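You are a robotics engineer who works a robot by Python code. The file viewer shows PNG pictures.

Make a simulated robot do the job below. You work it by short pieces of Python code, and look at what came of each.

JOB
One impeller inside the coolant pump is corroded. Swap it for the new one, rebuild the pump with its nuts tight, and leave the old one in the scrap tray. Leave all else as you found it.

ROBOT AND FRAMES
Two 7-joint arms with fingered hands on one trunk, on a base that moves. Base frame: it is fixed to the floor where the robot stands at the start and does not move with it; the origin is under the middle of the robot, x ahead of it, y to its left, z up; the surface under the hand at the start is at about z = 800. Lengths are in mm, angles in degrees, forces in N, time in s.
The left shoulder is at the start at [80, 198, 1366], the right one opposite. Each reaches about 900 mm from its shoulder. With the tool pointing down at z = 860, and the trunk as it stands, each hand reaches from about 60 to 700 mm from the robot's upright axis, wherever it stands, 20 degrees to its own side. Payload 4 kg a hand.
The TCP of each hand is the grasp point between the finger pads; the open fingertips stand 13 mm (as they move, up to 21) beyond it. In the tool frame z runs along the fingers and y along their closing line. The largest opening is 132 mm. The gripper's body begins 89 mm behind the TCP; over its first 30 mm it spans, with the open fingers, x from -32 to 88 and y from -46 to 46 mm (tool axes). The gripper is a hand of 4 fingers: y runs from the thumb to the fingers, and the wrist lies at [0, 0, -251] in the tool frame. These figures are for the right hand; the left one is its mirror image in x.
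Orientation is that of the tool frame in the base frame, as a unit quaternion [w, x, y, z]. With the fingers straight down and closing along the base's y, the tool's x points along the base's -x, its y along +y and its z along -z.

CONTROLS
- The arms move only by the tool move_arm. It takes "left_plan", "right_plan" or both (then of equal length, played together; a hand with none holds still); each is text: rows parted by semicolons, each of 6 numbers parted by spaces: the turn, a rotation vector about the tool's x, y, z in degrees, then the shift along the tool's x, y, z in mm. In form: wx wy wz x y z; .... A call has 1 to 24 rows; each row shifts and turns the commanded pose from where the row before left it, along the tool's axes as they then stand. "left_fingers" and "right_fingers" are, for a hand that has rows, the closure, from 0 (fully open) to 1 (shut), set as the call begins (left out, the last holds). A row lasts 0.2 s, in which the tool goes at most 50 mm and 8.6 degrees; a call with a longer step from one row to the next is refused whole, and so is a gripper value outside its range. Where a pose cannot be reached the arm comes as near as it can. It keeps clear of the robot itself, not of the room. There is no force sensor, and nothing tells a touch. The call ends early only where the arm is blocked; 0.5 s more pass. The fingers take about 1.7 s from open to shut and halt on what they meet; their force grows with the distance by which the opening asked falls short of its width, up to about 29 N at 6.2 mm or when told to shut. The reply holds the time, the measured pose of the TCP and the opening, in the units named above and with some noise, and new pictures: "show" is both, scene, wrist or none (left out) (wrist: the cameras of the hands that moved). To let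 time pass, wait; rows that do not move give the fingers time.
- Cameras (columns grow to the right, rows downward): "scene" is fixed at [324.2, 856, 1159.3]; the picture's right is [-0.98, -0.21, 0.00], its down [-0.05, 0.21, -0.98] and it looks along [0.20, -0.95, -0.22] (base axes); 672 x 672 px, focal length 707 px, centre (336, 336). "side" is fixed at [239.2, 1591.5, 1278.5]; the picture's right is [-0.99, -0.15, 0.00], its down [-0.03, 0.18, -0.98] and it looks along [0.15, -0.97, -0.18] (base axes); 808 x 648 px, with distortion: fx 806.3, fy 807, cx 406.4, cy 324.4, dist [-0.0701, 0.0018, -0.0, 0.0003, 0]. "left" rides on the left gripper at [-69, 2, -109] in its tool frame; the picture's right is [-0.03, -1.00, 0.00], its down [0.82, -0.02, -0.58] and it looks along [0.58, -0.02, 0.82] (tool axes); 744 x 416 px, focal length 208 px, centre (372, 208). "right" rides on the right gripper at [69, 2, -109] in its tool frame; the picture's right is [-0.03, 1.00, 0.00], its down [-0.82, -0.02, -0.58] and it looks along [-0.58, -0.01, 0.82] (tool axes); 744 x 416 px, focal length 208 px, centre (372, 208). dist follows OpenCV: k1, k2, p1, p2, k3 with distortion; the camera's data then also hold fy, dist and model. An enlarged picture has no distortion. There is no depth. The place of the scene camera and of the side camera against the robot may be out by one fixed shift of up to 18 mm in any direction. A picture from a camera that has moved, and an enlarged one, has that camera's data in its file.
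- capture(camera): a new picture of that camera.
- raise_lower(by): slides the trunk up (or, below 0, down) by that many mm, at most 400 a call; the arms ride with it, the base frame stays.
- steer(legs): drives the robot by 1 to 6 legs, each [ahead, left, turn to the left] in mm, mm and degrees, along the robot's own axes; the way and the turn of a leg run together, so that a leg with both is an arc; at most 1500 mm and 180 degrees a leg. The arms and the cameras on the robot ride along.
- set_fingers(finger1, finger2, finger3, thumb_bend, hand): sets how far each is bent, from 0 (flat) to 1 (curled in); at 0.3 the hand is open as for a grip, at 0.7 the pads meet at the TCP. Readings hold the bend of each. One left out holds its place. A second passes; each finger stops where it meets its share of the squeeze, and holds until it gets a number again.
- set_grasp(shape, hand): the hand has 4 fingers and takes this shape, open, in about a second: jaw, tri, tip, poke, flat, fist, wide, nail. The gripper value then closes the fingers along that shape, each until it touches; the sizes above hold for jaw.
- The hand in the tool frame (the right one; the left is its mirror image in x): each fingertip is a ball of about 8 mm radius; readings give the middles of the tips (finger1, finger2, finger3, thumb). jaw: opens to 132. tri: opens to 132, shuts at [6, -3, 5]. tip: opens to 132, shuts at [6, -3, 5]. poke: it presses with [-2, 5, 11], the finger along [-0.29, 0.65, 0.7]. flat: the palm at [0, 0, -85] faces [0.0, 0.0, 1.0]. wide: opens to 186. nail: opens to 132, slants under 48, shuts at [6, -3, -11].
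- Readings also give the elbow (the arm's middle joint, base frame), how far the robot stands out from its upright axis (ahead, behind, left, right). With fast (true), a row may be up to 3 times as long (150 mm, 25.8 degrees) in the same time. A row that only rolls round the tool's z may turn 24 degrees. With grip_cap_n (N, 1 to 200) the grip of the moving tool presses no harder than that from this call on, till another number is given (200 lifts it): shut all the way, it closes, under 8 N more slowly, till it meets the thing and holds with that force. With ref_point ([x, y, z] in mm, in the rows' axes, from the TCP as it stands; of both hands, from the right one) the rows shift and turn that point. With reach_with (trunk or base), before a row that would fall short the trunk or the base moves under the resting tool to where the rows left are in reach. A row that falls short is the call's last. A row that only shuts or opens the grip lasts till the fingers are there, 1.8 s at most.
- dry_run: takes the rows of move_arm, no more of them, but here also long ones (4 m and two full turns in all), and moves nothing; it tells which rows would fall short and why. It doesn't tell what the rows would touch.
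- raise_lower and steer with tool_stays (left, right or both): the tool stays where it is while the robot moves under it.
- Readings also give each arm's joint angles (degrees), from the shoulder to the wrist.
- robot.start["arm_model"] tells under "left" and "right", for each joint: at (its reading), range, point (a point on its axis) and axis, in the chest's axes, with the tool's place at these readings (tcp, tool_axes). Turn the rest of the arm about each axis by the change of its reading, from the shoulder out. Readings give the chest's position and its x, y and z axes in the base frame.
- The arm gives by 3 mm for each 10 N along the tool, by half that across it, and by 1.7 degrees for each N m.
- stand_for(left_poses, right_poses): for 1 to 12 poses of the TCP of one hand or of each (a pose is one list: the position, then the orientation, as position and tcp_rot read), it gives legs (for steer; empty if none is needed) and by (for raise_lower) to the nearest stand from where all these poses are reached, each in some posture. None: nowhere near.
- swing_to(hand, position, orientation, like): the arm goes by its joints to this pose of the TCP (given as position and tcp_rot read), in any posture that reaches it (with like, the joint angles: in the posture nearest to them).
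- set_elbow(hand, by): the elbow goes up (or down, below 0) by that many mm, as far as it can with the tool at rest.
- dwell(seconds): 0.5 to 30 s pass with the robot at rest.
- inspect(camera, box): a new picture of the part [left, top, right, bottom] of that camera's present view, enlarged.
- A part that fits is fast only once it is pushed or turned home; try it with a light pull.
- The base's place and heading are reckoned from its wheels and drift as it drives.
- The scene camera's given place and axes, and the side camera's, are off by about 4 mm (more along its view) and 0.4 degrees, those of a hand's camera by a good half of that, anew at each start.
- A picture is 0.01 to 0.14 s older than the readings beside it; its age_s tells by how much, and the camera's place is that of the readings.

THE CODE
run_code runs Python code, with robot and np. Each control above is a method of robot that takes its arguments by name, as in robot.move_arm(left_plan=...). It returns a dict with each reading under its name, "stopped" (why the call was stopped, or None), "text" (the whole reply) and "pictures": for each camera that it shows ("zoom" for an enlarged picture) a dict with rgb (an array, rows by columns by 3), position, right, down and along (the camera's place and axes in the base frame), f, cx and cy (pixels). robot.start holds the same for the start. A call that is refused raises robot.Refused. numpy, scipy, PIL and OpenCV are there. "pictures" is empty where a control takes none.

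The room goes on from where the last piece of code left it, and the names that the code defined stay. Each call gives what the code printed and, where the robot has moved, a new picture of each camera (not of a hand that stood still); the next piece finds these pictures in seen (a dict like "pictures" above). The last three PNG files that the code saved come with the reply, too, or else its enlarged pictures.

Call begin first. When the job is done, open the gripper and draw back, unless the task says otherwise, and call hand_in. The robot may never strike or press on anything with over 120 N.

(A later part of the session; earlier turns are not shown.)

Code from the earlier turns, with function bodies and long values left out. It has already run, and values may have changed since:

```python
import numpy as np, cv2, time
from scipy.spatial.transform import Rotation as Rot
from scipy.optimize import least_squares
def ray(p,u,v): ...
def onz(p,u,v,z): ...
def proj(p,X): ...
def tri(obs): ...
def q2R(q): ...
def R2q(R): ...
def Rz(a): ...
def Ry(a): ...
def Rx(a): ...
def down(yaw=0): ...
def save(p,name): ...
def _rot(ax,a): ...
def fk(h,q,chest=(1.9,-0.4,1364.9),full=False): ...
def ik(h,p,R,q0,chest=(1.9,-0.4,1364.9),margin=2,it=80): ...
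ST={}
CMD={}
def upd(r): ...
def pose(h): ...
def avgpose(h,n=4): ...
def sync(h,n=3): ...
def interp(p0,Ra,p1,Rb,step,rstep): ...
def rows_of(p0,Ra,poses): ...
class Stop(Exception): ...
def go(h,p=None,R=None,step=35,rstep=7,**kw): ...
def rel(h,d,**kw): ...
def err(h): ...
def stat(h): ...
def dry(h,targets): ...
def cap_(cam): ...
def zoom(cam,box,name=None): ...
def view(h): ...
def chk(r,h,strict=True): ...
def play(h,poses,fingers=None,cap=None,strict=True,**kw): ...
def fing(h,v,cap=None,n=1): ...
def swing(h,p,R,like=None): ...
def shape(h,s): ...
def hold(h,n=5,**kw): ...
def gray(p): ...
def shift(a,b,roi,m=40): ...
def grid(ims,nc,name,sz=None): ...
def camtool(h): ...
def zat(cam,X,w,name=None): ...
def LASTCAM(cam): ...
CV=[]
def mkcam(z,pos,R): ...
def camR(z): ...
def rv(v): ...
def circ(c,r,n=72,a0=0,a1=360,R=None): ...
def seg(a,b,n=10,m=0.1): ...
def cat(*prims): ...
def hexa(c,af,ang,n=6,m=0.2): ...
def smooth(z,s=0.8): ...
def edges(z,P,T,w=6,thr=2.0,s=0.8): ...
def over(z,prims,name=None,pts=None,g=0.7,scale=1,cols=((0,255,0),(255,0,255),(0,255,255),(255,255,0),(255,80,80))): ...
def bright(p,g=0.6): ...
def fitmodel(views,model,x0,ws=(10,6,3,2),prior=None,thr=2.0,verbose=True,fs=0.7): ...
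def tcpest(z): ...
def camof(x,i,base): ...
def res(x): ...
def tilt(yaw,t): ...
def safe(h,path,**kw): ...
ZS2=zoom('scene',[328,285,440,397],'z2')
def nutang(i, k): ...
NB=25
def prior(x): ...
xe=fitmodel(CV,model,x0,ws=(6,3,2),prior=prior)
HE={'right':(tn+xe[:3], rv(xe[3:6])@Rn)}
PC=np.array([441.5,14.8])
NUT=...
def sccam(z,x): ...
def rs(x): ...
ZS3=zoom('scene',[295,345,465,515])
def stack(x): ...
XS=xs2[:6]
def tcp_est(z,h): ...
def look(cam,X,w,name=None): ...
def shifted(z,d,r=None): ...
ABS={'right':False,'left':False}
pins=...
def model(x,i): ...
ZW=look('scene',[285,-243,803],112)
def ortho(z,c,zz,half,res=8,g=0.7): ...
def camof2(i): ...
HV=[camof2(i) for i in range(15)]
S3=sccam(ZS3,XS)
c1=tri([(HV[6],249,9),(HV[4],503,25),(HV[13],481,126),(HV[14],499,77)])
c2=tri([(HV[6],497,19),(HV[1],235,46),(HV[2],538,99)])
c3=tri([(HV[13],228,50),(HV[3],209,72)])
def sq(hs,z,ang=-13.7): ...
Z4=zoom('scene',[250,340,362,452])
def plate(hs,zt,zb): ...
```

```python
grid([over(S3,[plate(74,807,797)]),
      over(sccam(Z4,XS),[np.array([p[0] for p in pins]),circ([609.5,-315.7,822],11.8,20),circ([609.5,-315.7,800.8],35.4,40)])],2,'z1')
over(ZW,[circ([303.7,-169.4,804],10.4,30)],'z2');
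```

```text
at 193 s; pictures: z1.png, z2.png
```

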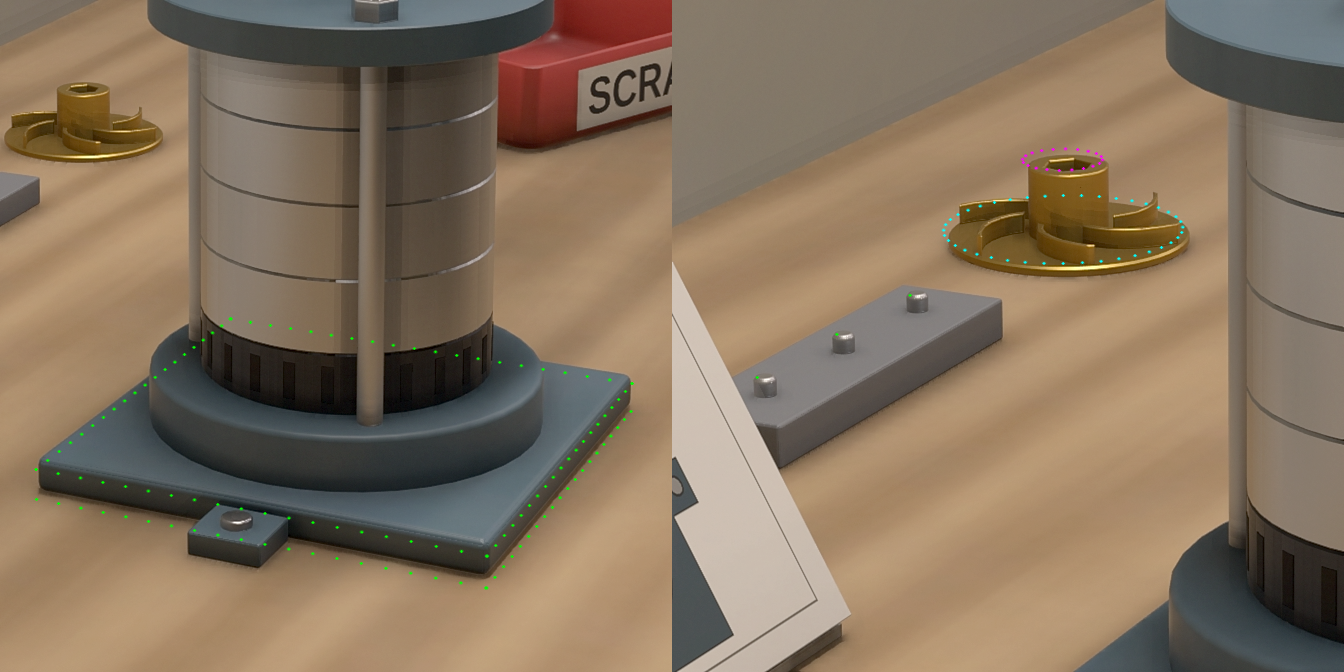

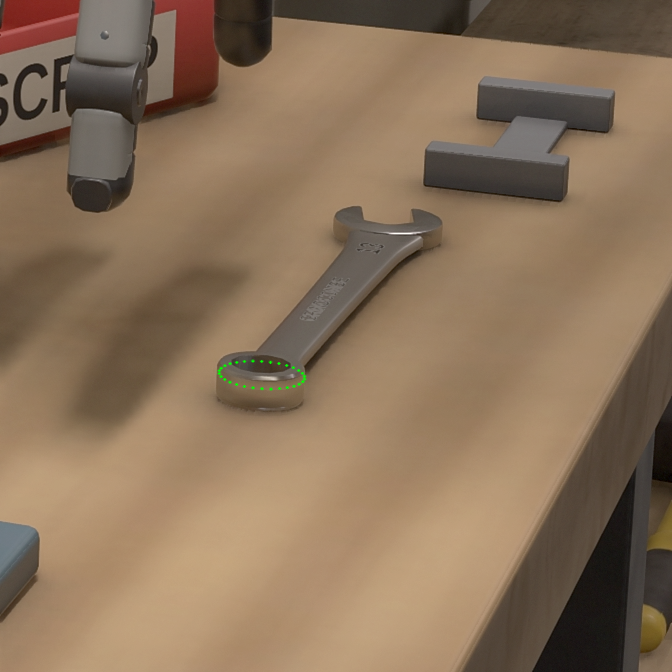

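```python
ZWraw=zoom('scene',[446,345,558,457]); 
ZW0=dict(ZW); ZW0.update(position=ZS2['position'],right=ZS2['right'],down=ZS2['down'],along=ZS2['along'])
def rs(x):
    zt,zp,zpin,hr,hs=x[6:11]; o=[]
    c=sccam(ZS2,x)
    for X,uv in [([*NUT['A'],x[11]],(371.5,326.5)),([*NUT['B'],x[11]],(525,240.5)),([*NUT['C'],x[11]],(106,249.5)),([*PC,1012.3],(336,56))]: o+=list((proj(c,X)-uv)/1.5)
    c=sccam(ZS3,x)
    for k,(a,b) in {1:((490,546),(489,574)),0:((38,461),(39,489)),2:((631,376),(630,402))}.items():
        o+=list((proj(c,sq(hs,zp)[k])-a)/2)+list((proj(c,sq(hs,zt)[k])-b)/2)
    c=sccam(Z4,x)
    o+=list((proj(c,[609.8,-315.6,zt+24])-(396,163))/3)
    for p,uv in zip(pins,[(245,294),(171,335),(93,378)]): o+=list((proj(c,[*p[0][:2],zpin])-uv)/3)
    c=sccam(ZW0,x)
    o+=list((proj(c,[303.7,-169.4,zt+hr])-(261,364))/3)+list((proj(c,[304,-159,zt])-(260,410))[1:]/3)
    return np.r_[o,x[:3]/10,x[3:6]/0.4,(zpin-814)/1.0,(zt+24-821.5)/1.0,(zp-807.5)/1.5,(hs-74)/0.5,(x[11]-967.3)/1]
s=least_squares(rs,np.r_[XS,798,807,814,7,74,967.3]); print(s.x,np.sqrt(np.diag(np.linalg.inv(s.jac.T@s.jac)))); print(s.fun)
xs3=s.x
over(sccam(ZS2,xs3),stack([955.5,22.8,972.5,12,47,919.5,24,988]),'z1');
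```

```text
[ -3.4   11.14  -5.05   0.19  -0.35   0.01 798.32 807.77 814.28   7.85  74.3  967.22] [1.14 1.85 1.61 0.1  0.07 0.08 0.52 0.57 0.63 0.9  0.25 0.32]
[ 0.14  0.11  0.09 -0.2   0.61  0.06 -0.1  -0.34 -1.2  -0.45 -1.01  0.53  0.44  0.19  0.18  0.2   0.63  0.38  0.7   0.48 -0.59  0.13 -0.26  0.27
  0.22  0.01 -0.08 -0.04 -0.51 -0.02 -0.89 -0.34  1.11 -0.51  0.47 -0.87  0.03  0.28  0.82  0.18  0.61 -0.08]
at 193 s; pictures: z1.png
```

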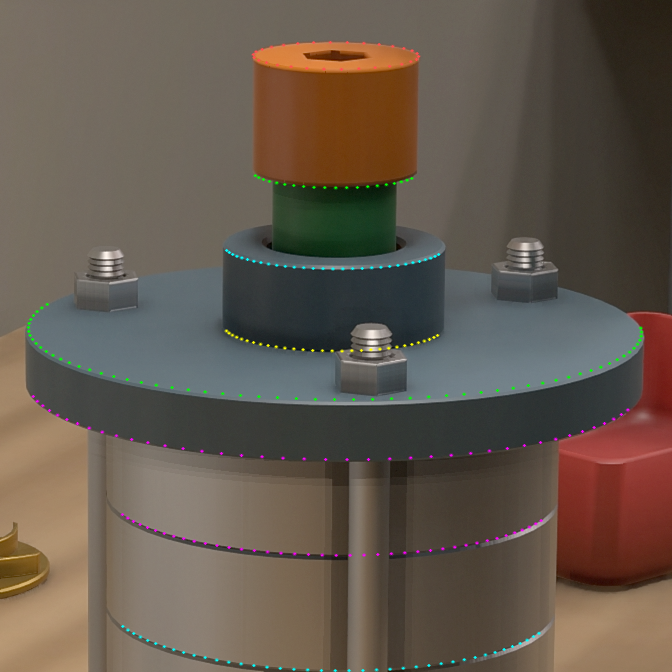

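```python
XS=xs3[:6]; ZT=798.3
def clos(o): return float(np.clip(1-o/132,0,1))
def locate(z,prims,ws=(8,4,2),name=None,verbose=True):
    P,T=prims
    def model(x,i): return (shifted(z,x[:3],x[3:]),P,T)
    x=fitmodel([z],model,np.zeros(6),ws=ws,prior=lambda x:np.r_[x[:3]/0.7,x[3:]/0.06],verbose=verbose)
    c=shifted(z,x[:3],x[3:])
    if name: over(c,[prims],name)
    return c,x
COVER=circ([*PC,955.5],63.4,90)
safe('right',[([400,-170,1000],down(0)),([420,-100,1060],down(0)),([441.5,14.8,1060],down(0))])
swing('right',[441.5,14.8,1050],down(0),like=ST['right_joint angles']); ABS['right']=True
fing('right',clos(60))
go('right',[441.5,14.8,1030],step=10); hold('right',2); stat('right')
z=look('right',[*PC,975],300)
c,x=locate(z,cat(COVER,circ([*PC,1012.3],16.9,40)),name='z1'); print(x,c['T'][0])
s=look('scene',[*PC,1010],130)
tp,tR=c['T']; tips=np.array(ST['right_fingertips'])@tR.T+tp
over(s,[tips],'z2');
```

```text
right pos [ 441.7   14.8 1032.4] err [0.2 0.  2.4] [ 0.   -0.11 -0.11] open 60.1 q [-30.2, -12.3, 66.1, 59.0, 120.2, 147.7, 60.5] chest 1432.0 t 202.4
fit n 97 of 130 med 0.14 inl 0.9
[ 0.18 -0.38  0.17  0.01 -0.14 -0.  ] [ 441.62   14.3  1031.79]
at 202 s; pictures: scene, right, side, z1.png, z2.png
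```

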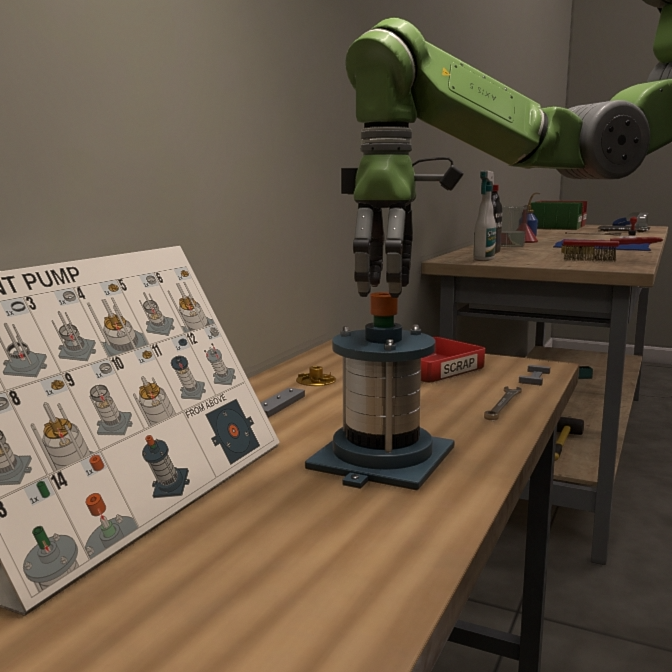

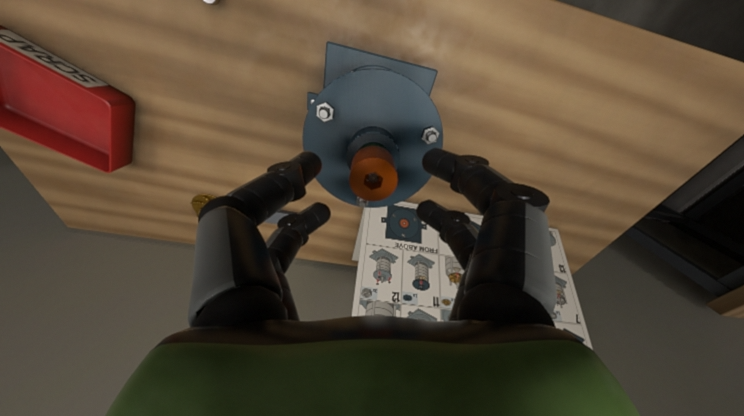

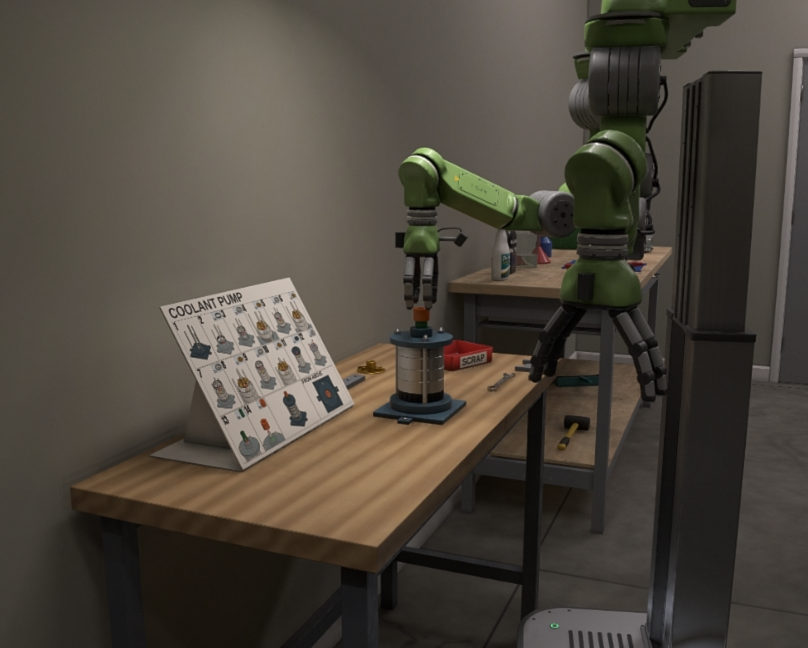

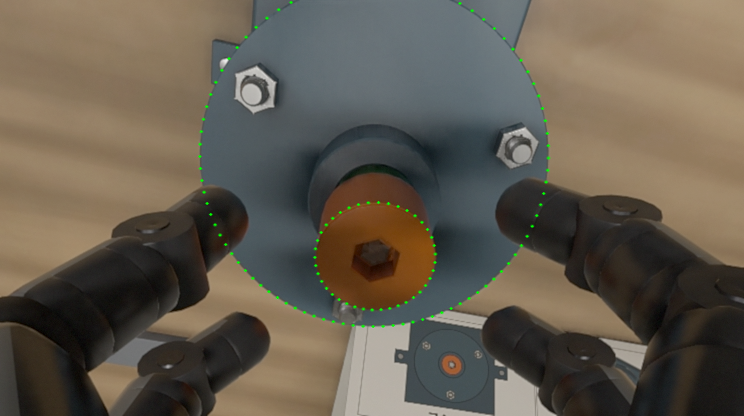

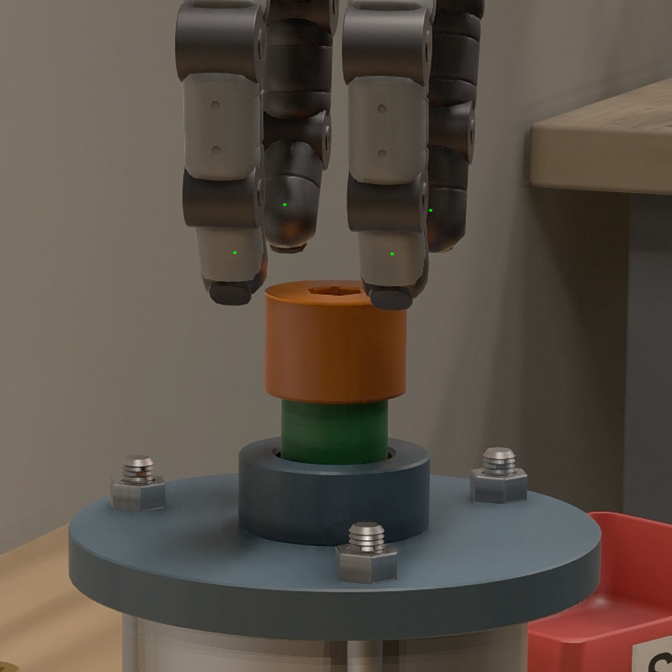

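```python
def sphere(z,c,r,n=40,a0=0,a1=360):
    c=np.array(c,float); d=c-z['position']; D=np.linalg.norm(d); d/=D
    e1=np.array(z['right'])-d*(d@z['right']); e1/=np.linalg.norm(e1); e2=np.cross(d,e1)
    return circ(c-d*r*r/D,r*np.sqrt(1-r*r/D/D),n,a0,a1,R=np.array([e1,e2,d]).T)
def tips_w(z,T=None):
    tp,tR=T or z['T']; return np.array(ST[z.get('cam','right')+'_fingertips' if z.get('cam') in CMD else 'right_fingertips'])@tR.T+tp
z=look('right',[*PC,1027],170)
tp,tR=z['T']; o=ST['right_opening']/2+8
nom=np.array([[18,o,5],[-18,o,5],[-18,-o,5],[18,-o,5]]); print(ST['right_fingertips'])
s=look('scene',[*PC,1025],112)
over(z,[sphere(z,t,8) for t in nom@tR.T+tp],'z1',g=0.45,scale=2)
over(s,[sphere(s,t,8) for t in nom@c['T'][1].T+c['T'][0]],'z2',g=0.5);
```

```text
[[18.2, 37.6, 4.5], [-17.7, 38.6, 5.1], [-18.3, -37.9, 4.7], [17.9, -38.5, 5.2]]
at 202 s; pictures: z1.png, z2.png
```

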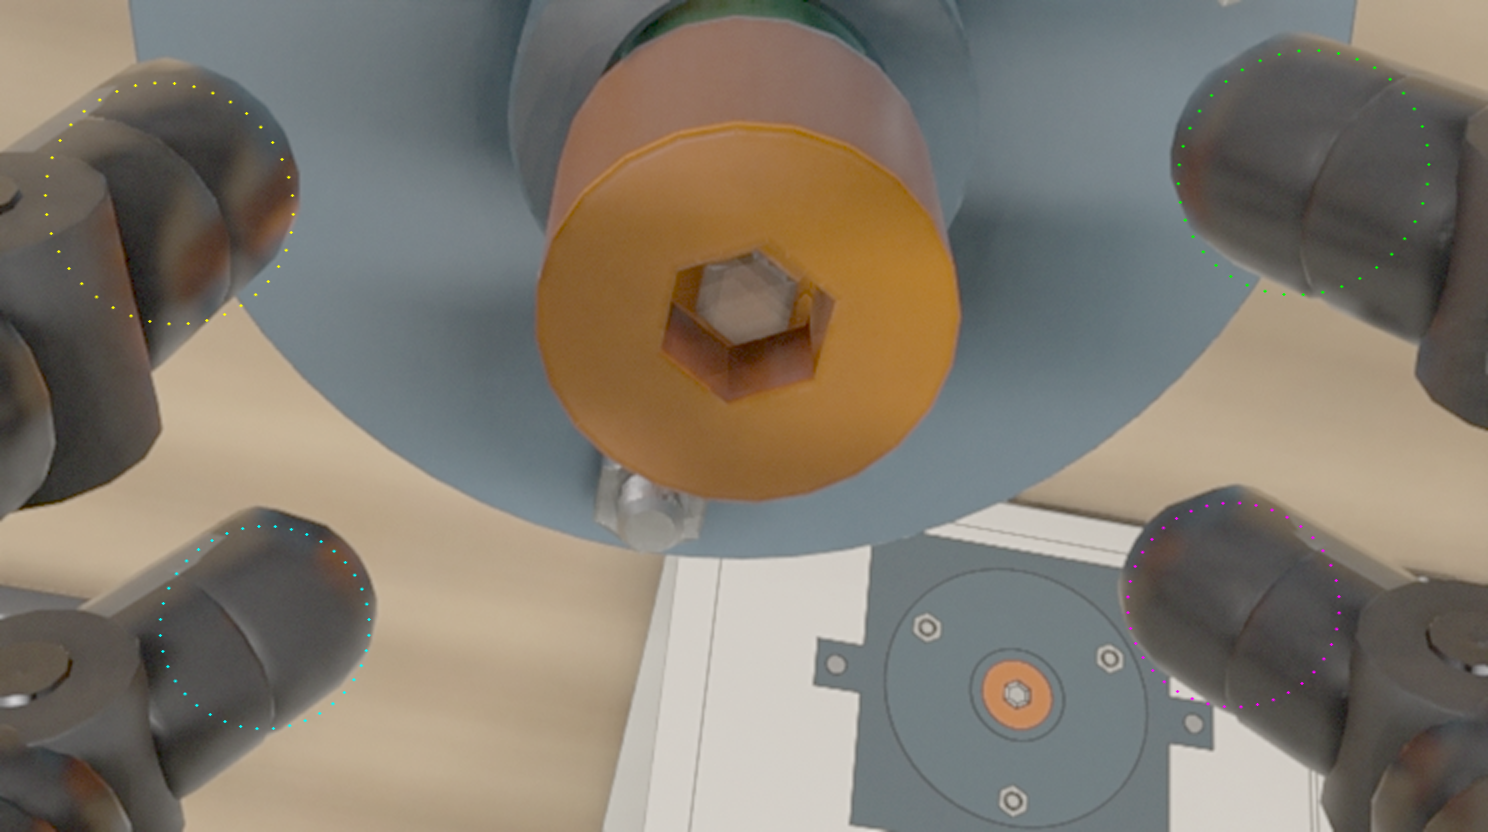

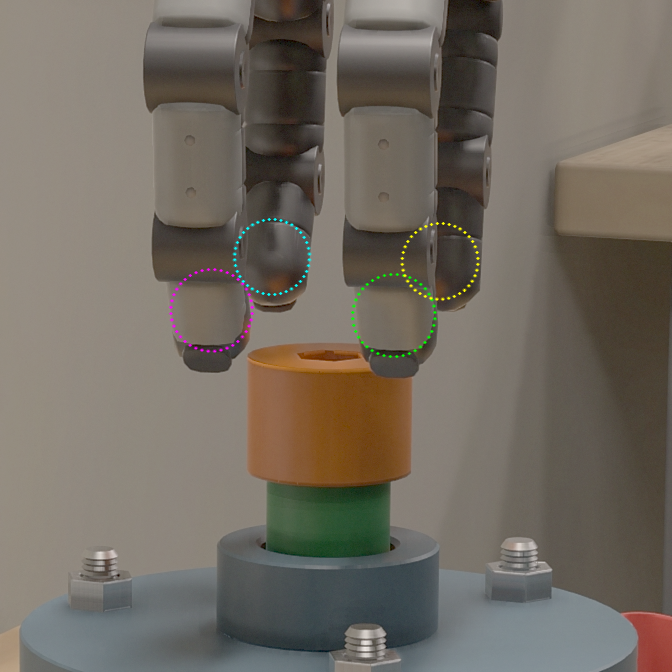

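```python
DZ=1.8
HE['right']=(HE['right'][0]+[0,0,-DZ],HE['right'][1]); XS=XS+[0,0,DZ,0,0,0]; ZT=800.1
ZC=957.3
COVER=circ([*PC,ZC],63.4,90)
PINS=[np.r_[p[0][:2],816.0] for p in pins]
go('right',[441.5,15.2,1007],step=6); hold('right',2); stat('right')
z=look('right',[*PC,975],300)
c,x=locate(z,cat(COVER,circ([*PC,1014.1],16.9,40))); print(x,c['T'][0])
print(fing('right',1.0,cap=12), ST['right_fingertips']); stat('right')
a=look('scene',[*PC,1005],112)
rel('right',[0,0,8],step=2); stat('right')
b=look('scene',[*PC,1005],112)
grid([a,b],2,'z1')
```

```text
right pos [ 441.6   16.4 1009. ] err [0.1 1.2 2. ] [ 0.    0.   -0.11] open 60.1 q [-30.4, -11.0, 60.6, 61.1, 123.4, 143.6, 63.9] chest 1432.0 t 205.3
fit n 89 of 130 med 0.17 inl 0.89
[ 0.7  -0.77 -0.11 -0.03  0.   -0.  ] [ 440.88   15.35 1009.12]
8.3 [[18.7, 13.5, 5.1], [-17.9, 18.4, 5.9], [-18.0, -13.9, 5.1], [19.7, -11.6, 6.0]]
right pos [ 441.9   14.3 1008.7] err [ 0.4 -0.9  1.7] [ 0.   -0.11 -0.23] open 8.3 q [-30.4, -11.0, 60.5, 61.2, 123.4, 143.5, 63.9] chest 1432.0 t 207.4
right pos [ 441.2   14.8 1017.9] err [-0.3 -0.4  2.9] [ 0.   -0.11 -0.11] open 6.9 q [-30.4, -11.4, 62.4, 60.6, 122.1, 145.3, 62.5] chest 1432.1 t 208.7
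at 209 s; pictures: scene, right, side, z1.png
```

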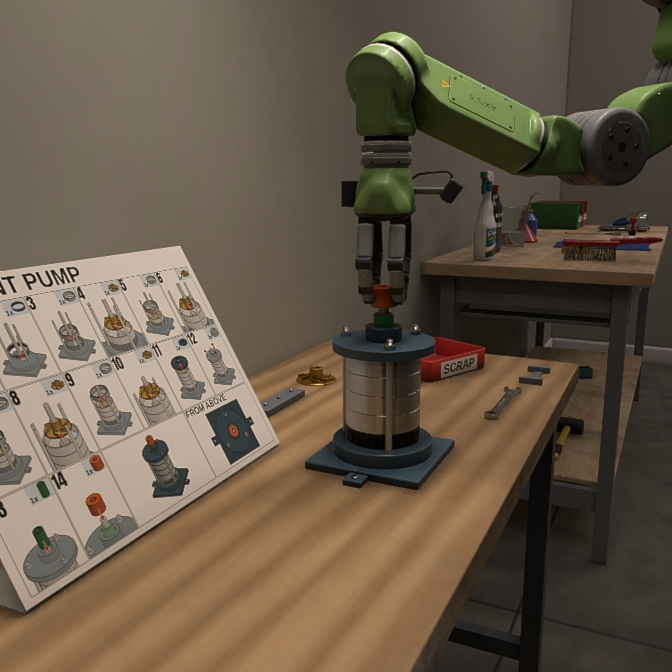

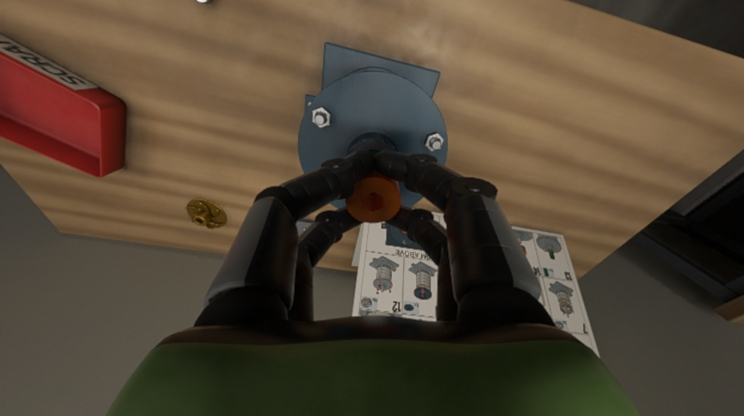

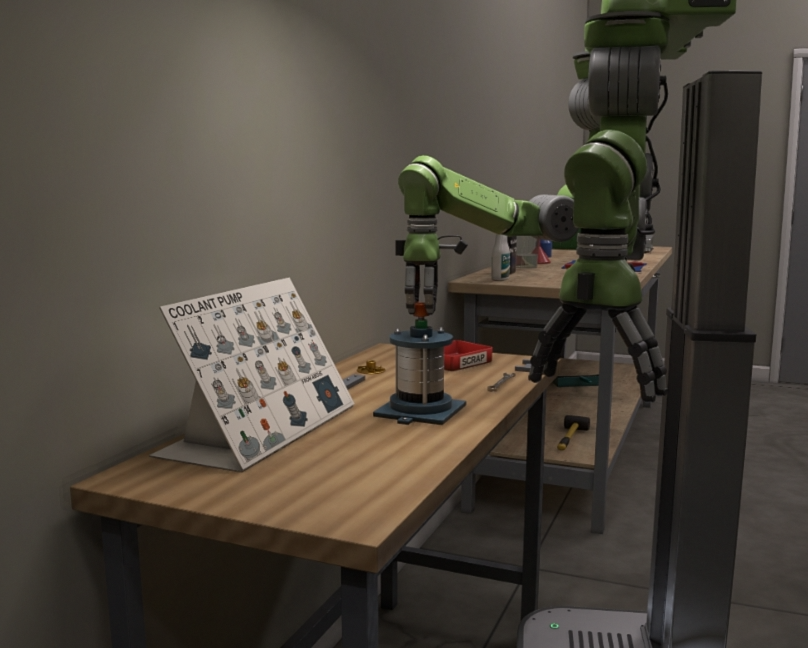

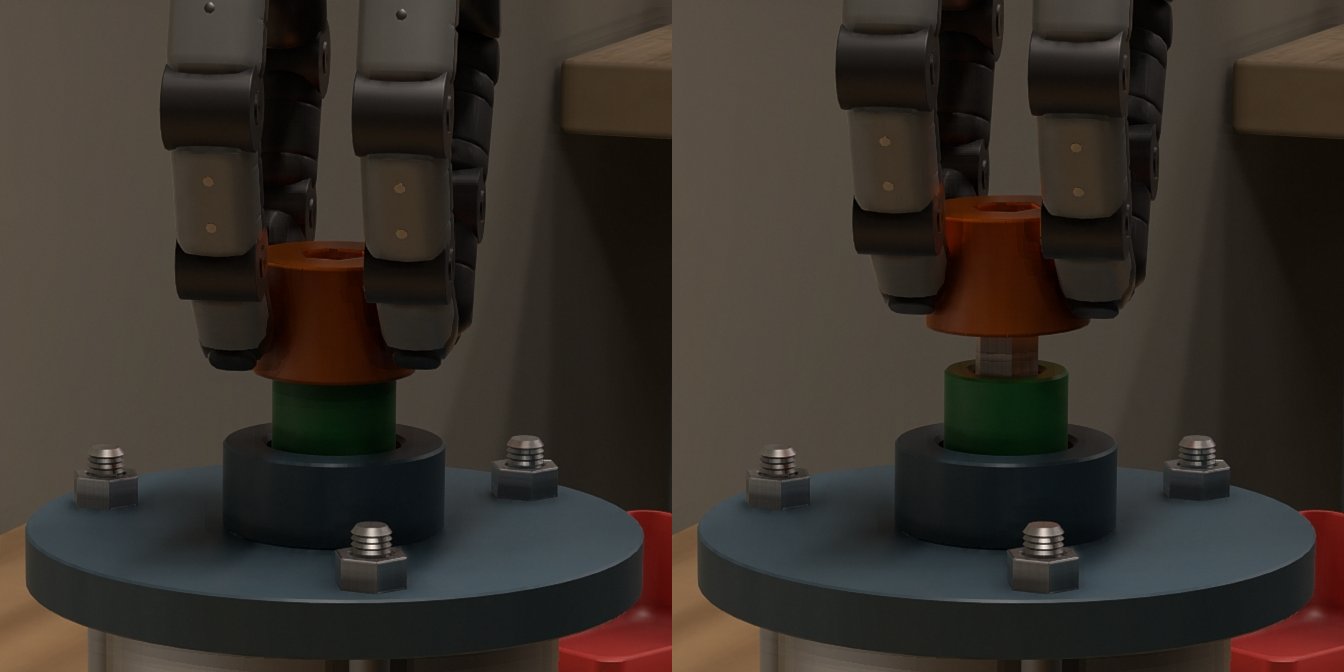

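```python
for i in range(3):
    upd(robot.dwell(seconds=1)); print(ST['right_opening'],ST['right_bend'],ST['right_fingertips'])
z=look('right',[*PC,1015],130)
over(z,[sphere(z,t,8) for t in tips_w(z)]+[circ([*PC,1023],17,60)],'z1',g=0.45,scale=2);
```

```text
6.9 [0.7, 0.68, 0.68, 0.7] [[18.5, 8.3, 3.8], [-18.0, 13.4, 3.7], [-17.1, -12.6, 4.7], [18.1, -6.0, 3.5]]
6.8 [0.7, 0.68, 0.69, 0.71] [[18.5, 8.3, 3.8], [-17.5, 12.5, 2.9], [-17.7, -11.2, 4.0], [19.1, -4.5, 3.8]]
6.8 [0.7, 0.68, 0.69, 0.71] [[18.5, 8.3, 3.8], [-17.5, 12.5, 2.9], [-17.7, -11.2, 4.0], [19.1, -4.5, 3.8]]
at 212 s; pictures: scene, side, z1.png
```

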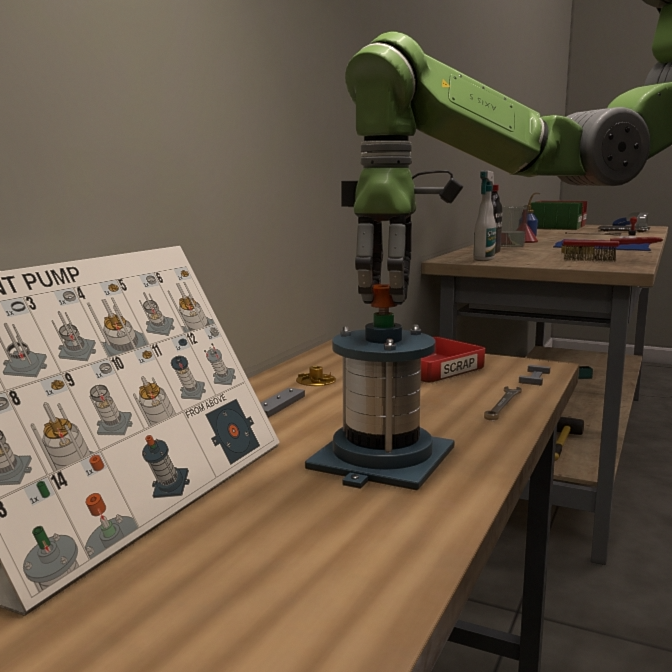

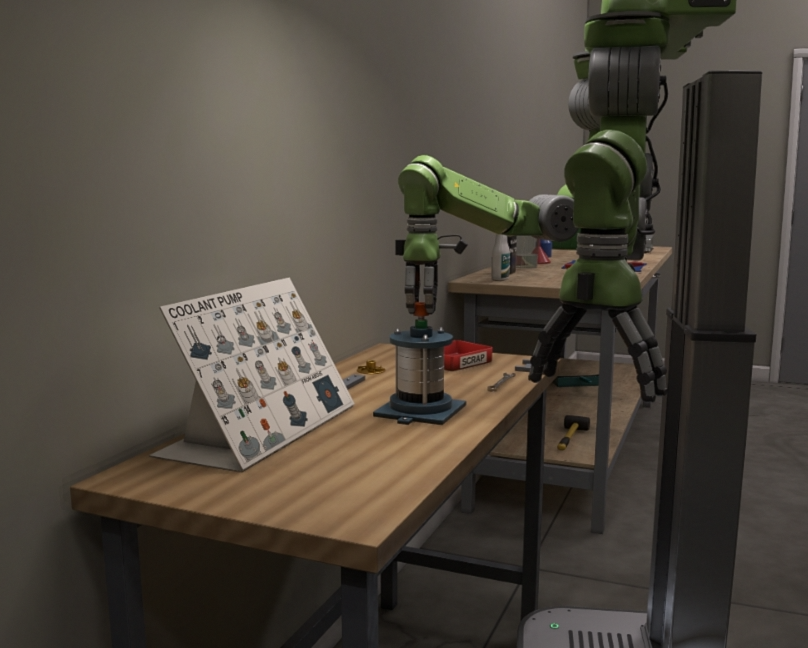

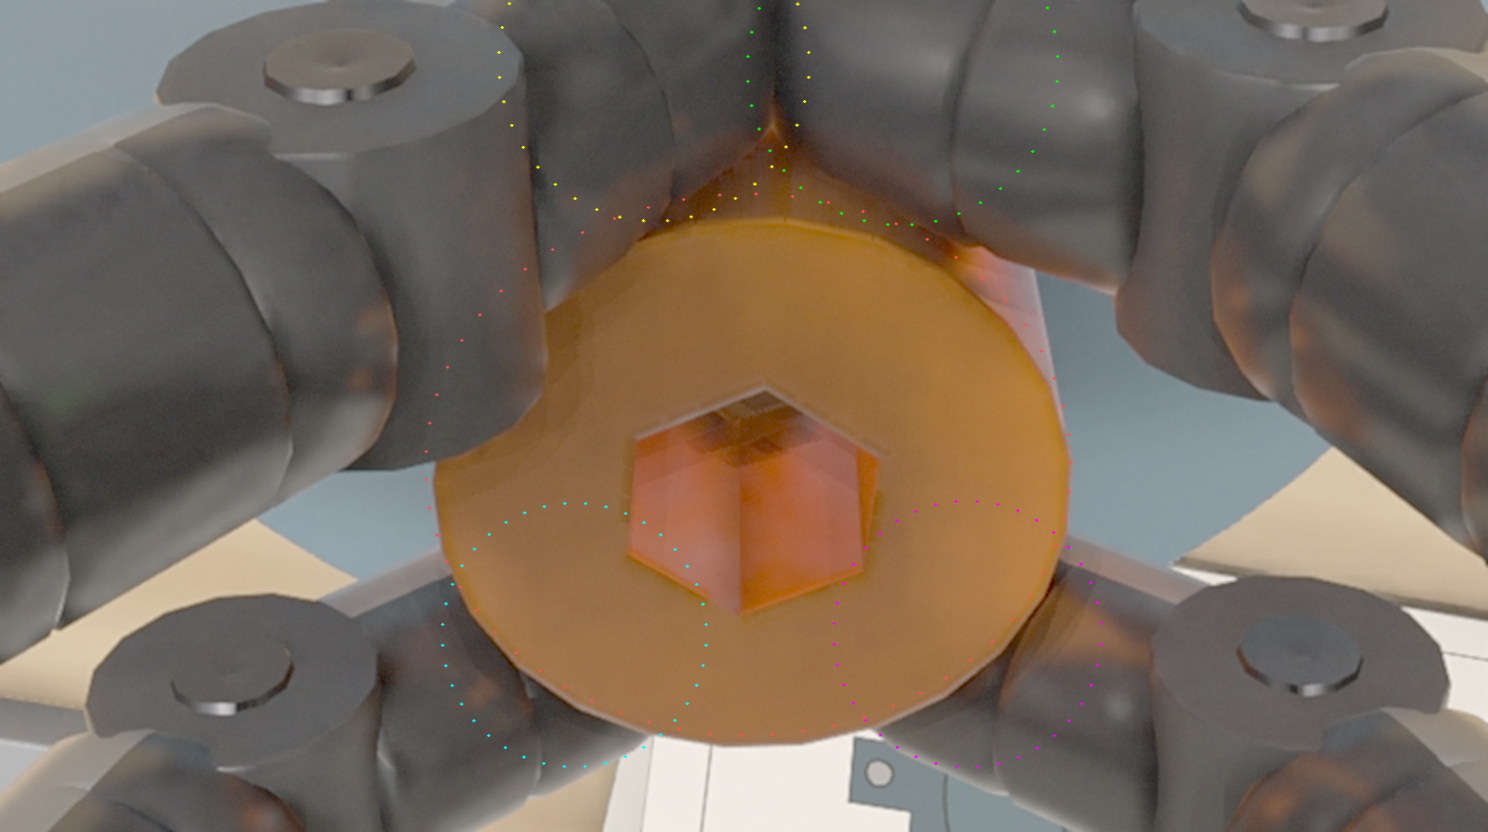

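```python
def trim(h,g=0.5,T=None):
    p,R=T or pose(h); cp,cR=CMD[h]
    CMD[h]=(cp+g*(p-cp), rv(g*np.degrees(Rot.from_matrix(R@cR.T).as_rotvec()))@cR)
CMD['right']=(CMD['right'][0]+[-0.2,0,2.0],CMD['right'][1])
rel('right',[0,0,14],step=2); rel('right',[0,0,22],step=6); stat('right'); print(ST['right_fingertips'])
a=look('scene',[*PC,1010],112,'z1')
safe('right',[([400,130,1040],down(0)),([350,130,900],down(0)),([350,130,835],down(0))],step=25); hold('right',2); stat('right'); print(ST['right_fingertips'])
b=look('scene',[350,130,820],112,'z2')
```

```text
right pos [ 441.2   13.9 1052.7] err [-0.1 -1.3 -0.3] [ 0.    0.   -0.11] open 6.2 q [-30.3, -12.7, 70.8, 56.4, 116.4, 152.2, 56.7] chest 1432.7 t 215.0
[[18.5, 8.3, 3.8], [-17.5, 13.0, 3.3], [-17.7, -11.2, 4.0], [19.1, -4.5, 3.8]]
right pos [349.5 130.6 836.1] err [-0.5  0.6  1.1] [ 0.   -0.11 -0.11] open 7.1 q [-50.4, 2.6, 25.2, 61.4, 145.4, 108.2, 105.9] chest 1426.2 t 219.9
[[18.5, 8.3, 3.8], [-17.4, 11.7, 3.4], [-17.7, -11.2, 4.0], [19.8, -4.1, 3.6]]
at 220 s; pictures: scene, right, side, z1.png, z2.png
```

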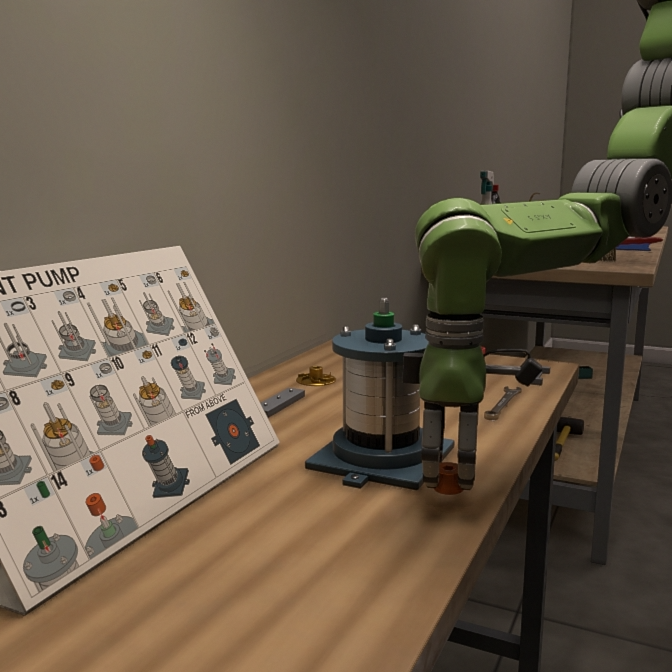

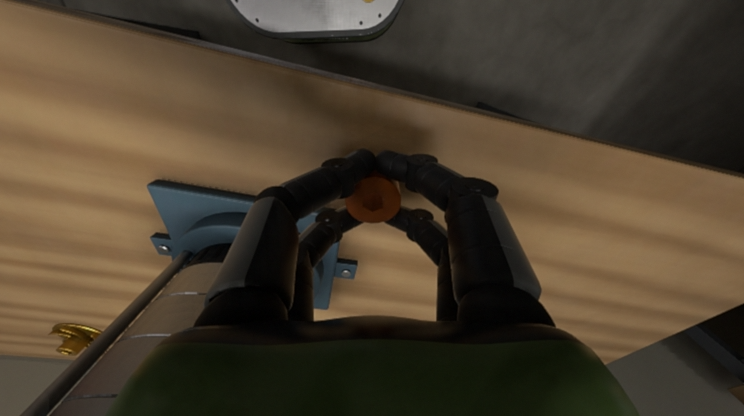

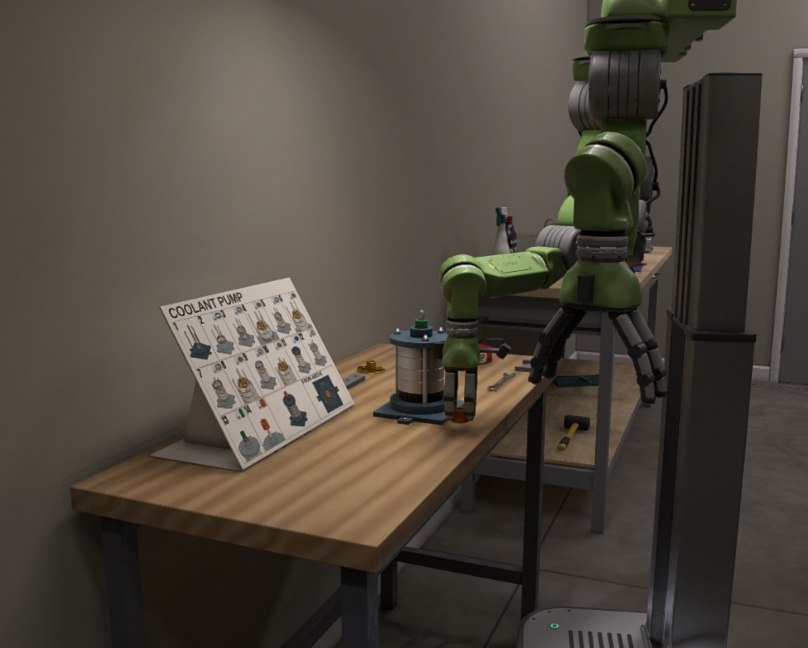

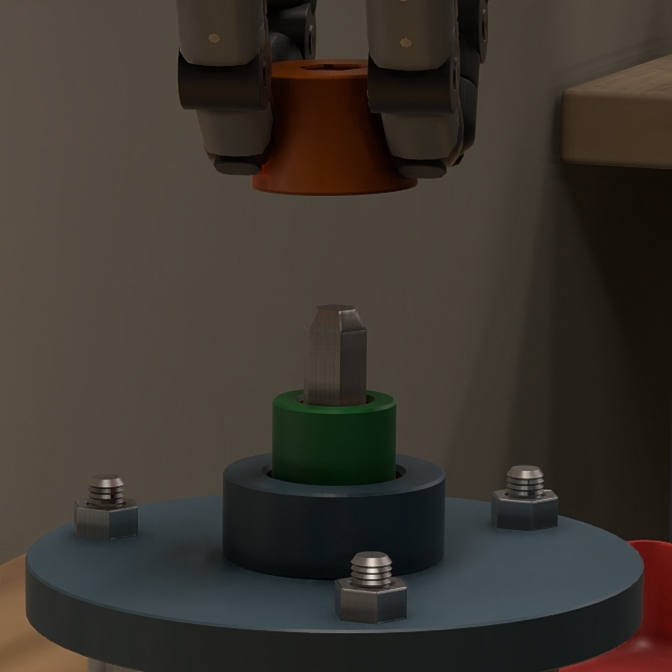

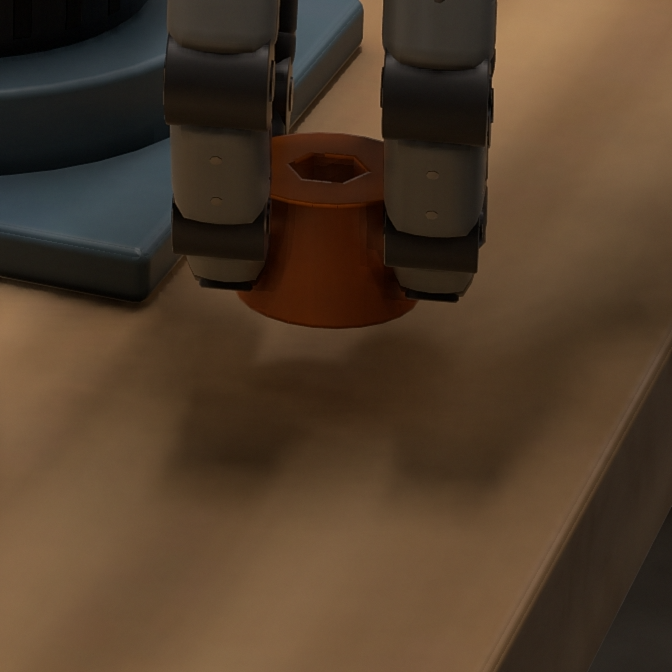

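```python
go('right',[355,165,835],step=15); trim('right',0.3)
go('right',[355,165,822],step=3); stat('right')
a=look('scene',[355,165,815],112)
go('right',[355,165,819],step=1); stat('right')
b=look('scene',[355,165,815],112)
fing('right',clos(50)); 
c_=look('scene',[355,165,815],112)
rel('right',[0,0,50],step=15); hold('right',1)
z=look('right',[355,165,824],130,'z2')
grid([a,b,c_],3,'z1',(600,600))
```

```text
right pos [356.1 164.3 822.9] err [ 1.1 -0.7  0.9] [ 0.03 -0.   -0.08] open 7.1 q [-52.7, 11.6, 19.6, 53.6, 148.3, 102.2, 111.0] chest 1427.3 t 222.2
right pos [355.  163.3 820.2] err [ 0.  -1.7  1.2] [ 0.03 -0.   -0.19] open 7.1 q [-52.6, 11.8, 19.2, 53.4, 148.6, 101.6, 111.2] chest 1427.3 t 223.1
at 226 s; pictures: scene, right, side, z2.png, z1.png
```

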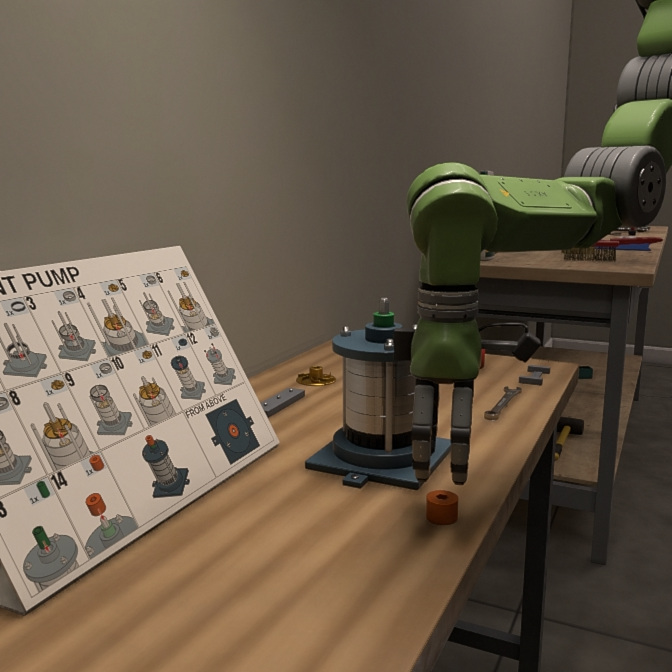

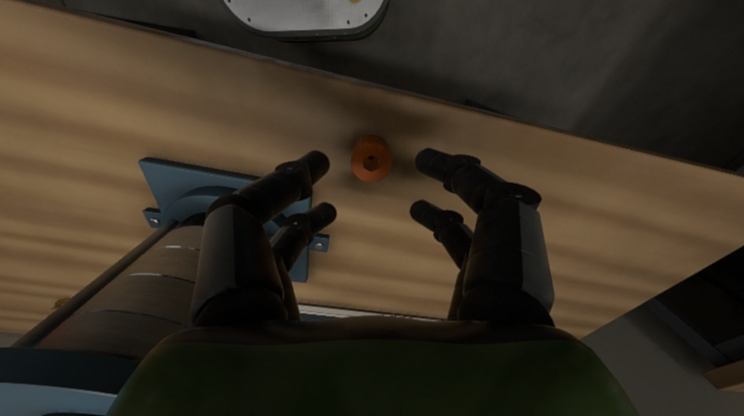

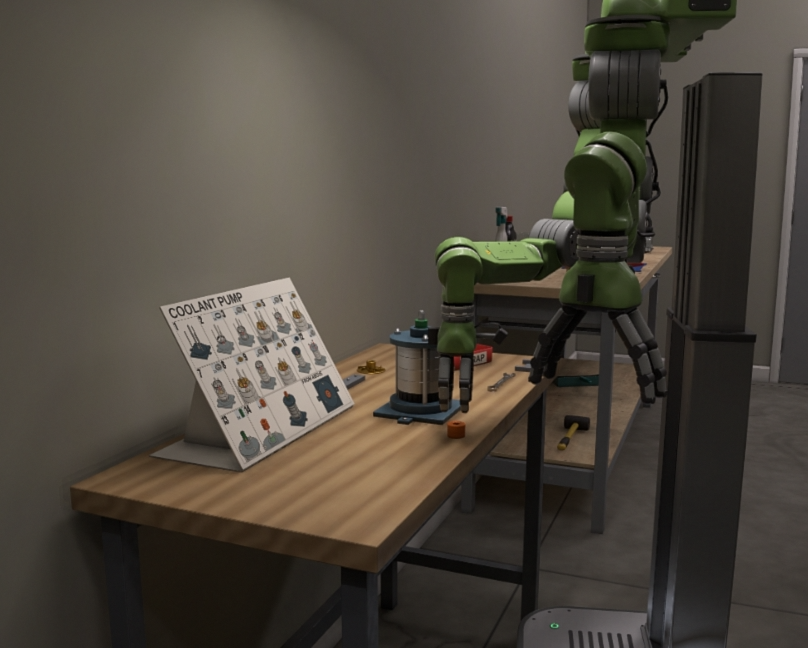

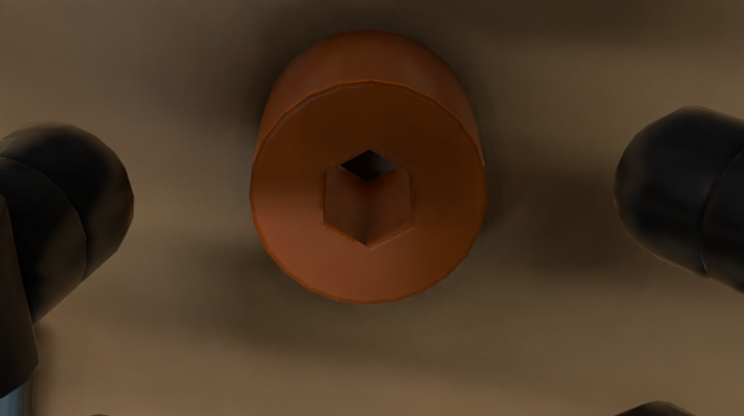

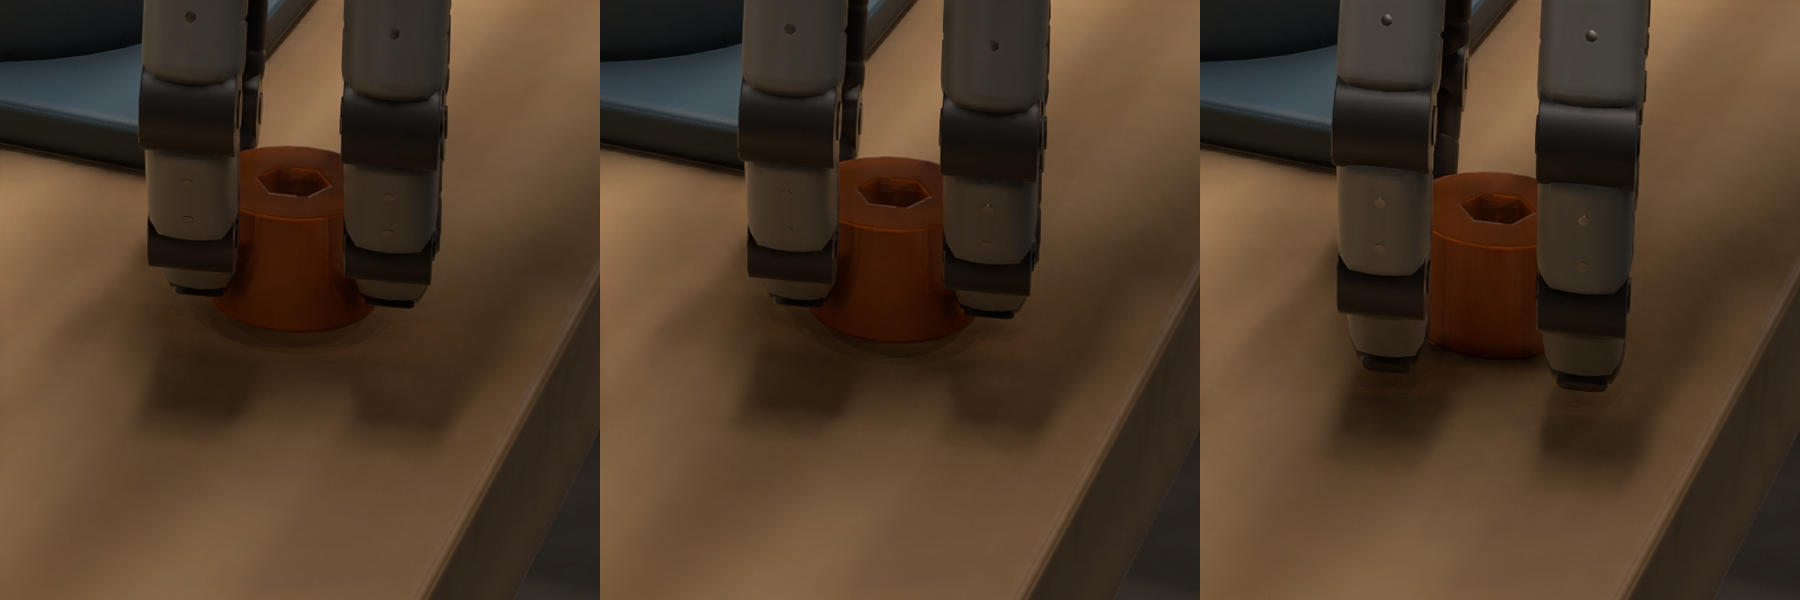

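```python
safe('right',[([355,165,1000],down(0)),([380,110,1045],down(0)),([441.5,14.8,1045],down(0))]); hold('right',2)
z=look('right',[*PC,975],300)
c,x=locate(z,COVER); print(x,c['T'][0]); trim('right',0.7,c['T']); stat('right')
zs=look('right',[*PC,1000],125); zs=shifted(zs,c['T'][0]-zs['T'][0]); save(zs,'z2')
fing('right',clos(40))
go('right',[441.5,14.8,1000],step=10); go('right',[441.5,14.8,991],step=3); hold('right',2)
z=look('right',[*PC,975],300)
c,x=locate(z,COVER); print(x,c['T'][0]); stat('right')
print(fing('right',1.0,cap=10), ST['right_fingertips']); 
a=look('scene',[*PC,995],112)
rel('right',[0,0,6],step=2); stat('right'); print(ST['right_fingertips'])
b=look('scene',[*PC,995],112)
grid([a,b],2,'z1')
```

```text
fit n 72 of 90 med 0.19 inl 0.9
[-0.28  0.21  0.48  0.   -0.01  0.  ] [ 438.72   13.05 1046.27]
right pos [ 438.9   12.9 1046.1] err [-0.66 -0.68  0.21] [ 0.03 -0.07  0.02] open 50.5 q [-30.2, -14.0, 71.4, 56.0, 118.6, 149.5, 59.0] chest 1432.7 t 230.4
fit n 48 of 90 med 0.12 inl 0.94
[ 0.06 -0.58  0.51 -0.01  0.    0.  ] [444.03  15.78 990.53]
right pos [444.   17.1 990.1] err [ 2.5  2.3 -0.9] [ 0.03 -0.07  0.02] open 39.9 q [-30.3, -10.0, 57.5, 60.8, 127.1, 138.7, 67.4] chest 1432.7 t 235.5
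0.3 [[17.4, 3.2, 5.3], [-18.1, 4.3, 5.0], [-17.9, -6.4, 5.5], [18.8, -2.2, 4.0]]
right pos [443.6  15.8 996. ] err [ 2.1  1.  -1. ] [ 0.03  0.05 -0.09] open 0.3 q [-30.3, -10.2, 58.5, 60.5, 126.3, 139.8, 66.7] chest 1432.7 t 238.6
[[17.4, 3.2, 5.3], [-17.7, 3.5, 3.6], [-18.2, -6.7, 3.6], [18.8, -2.2, 4.0]]
at 239 s; pictures: scene, right, side, z2.png, z1.png
```

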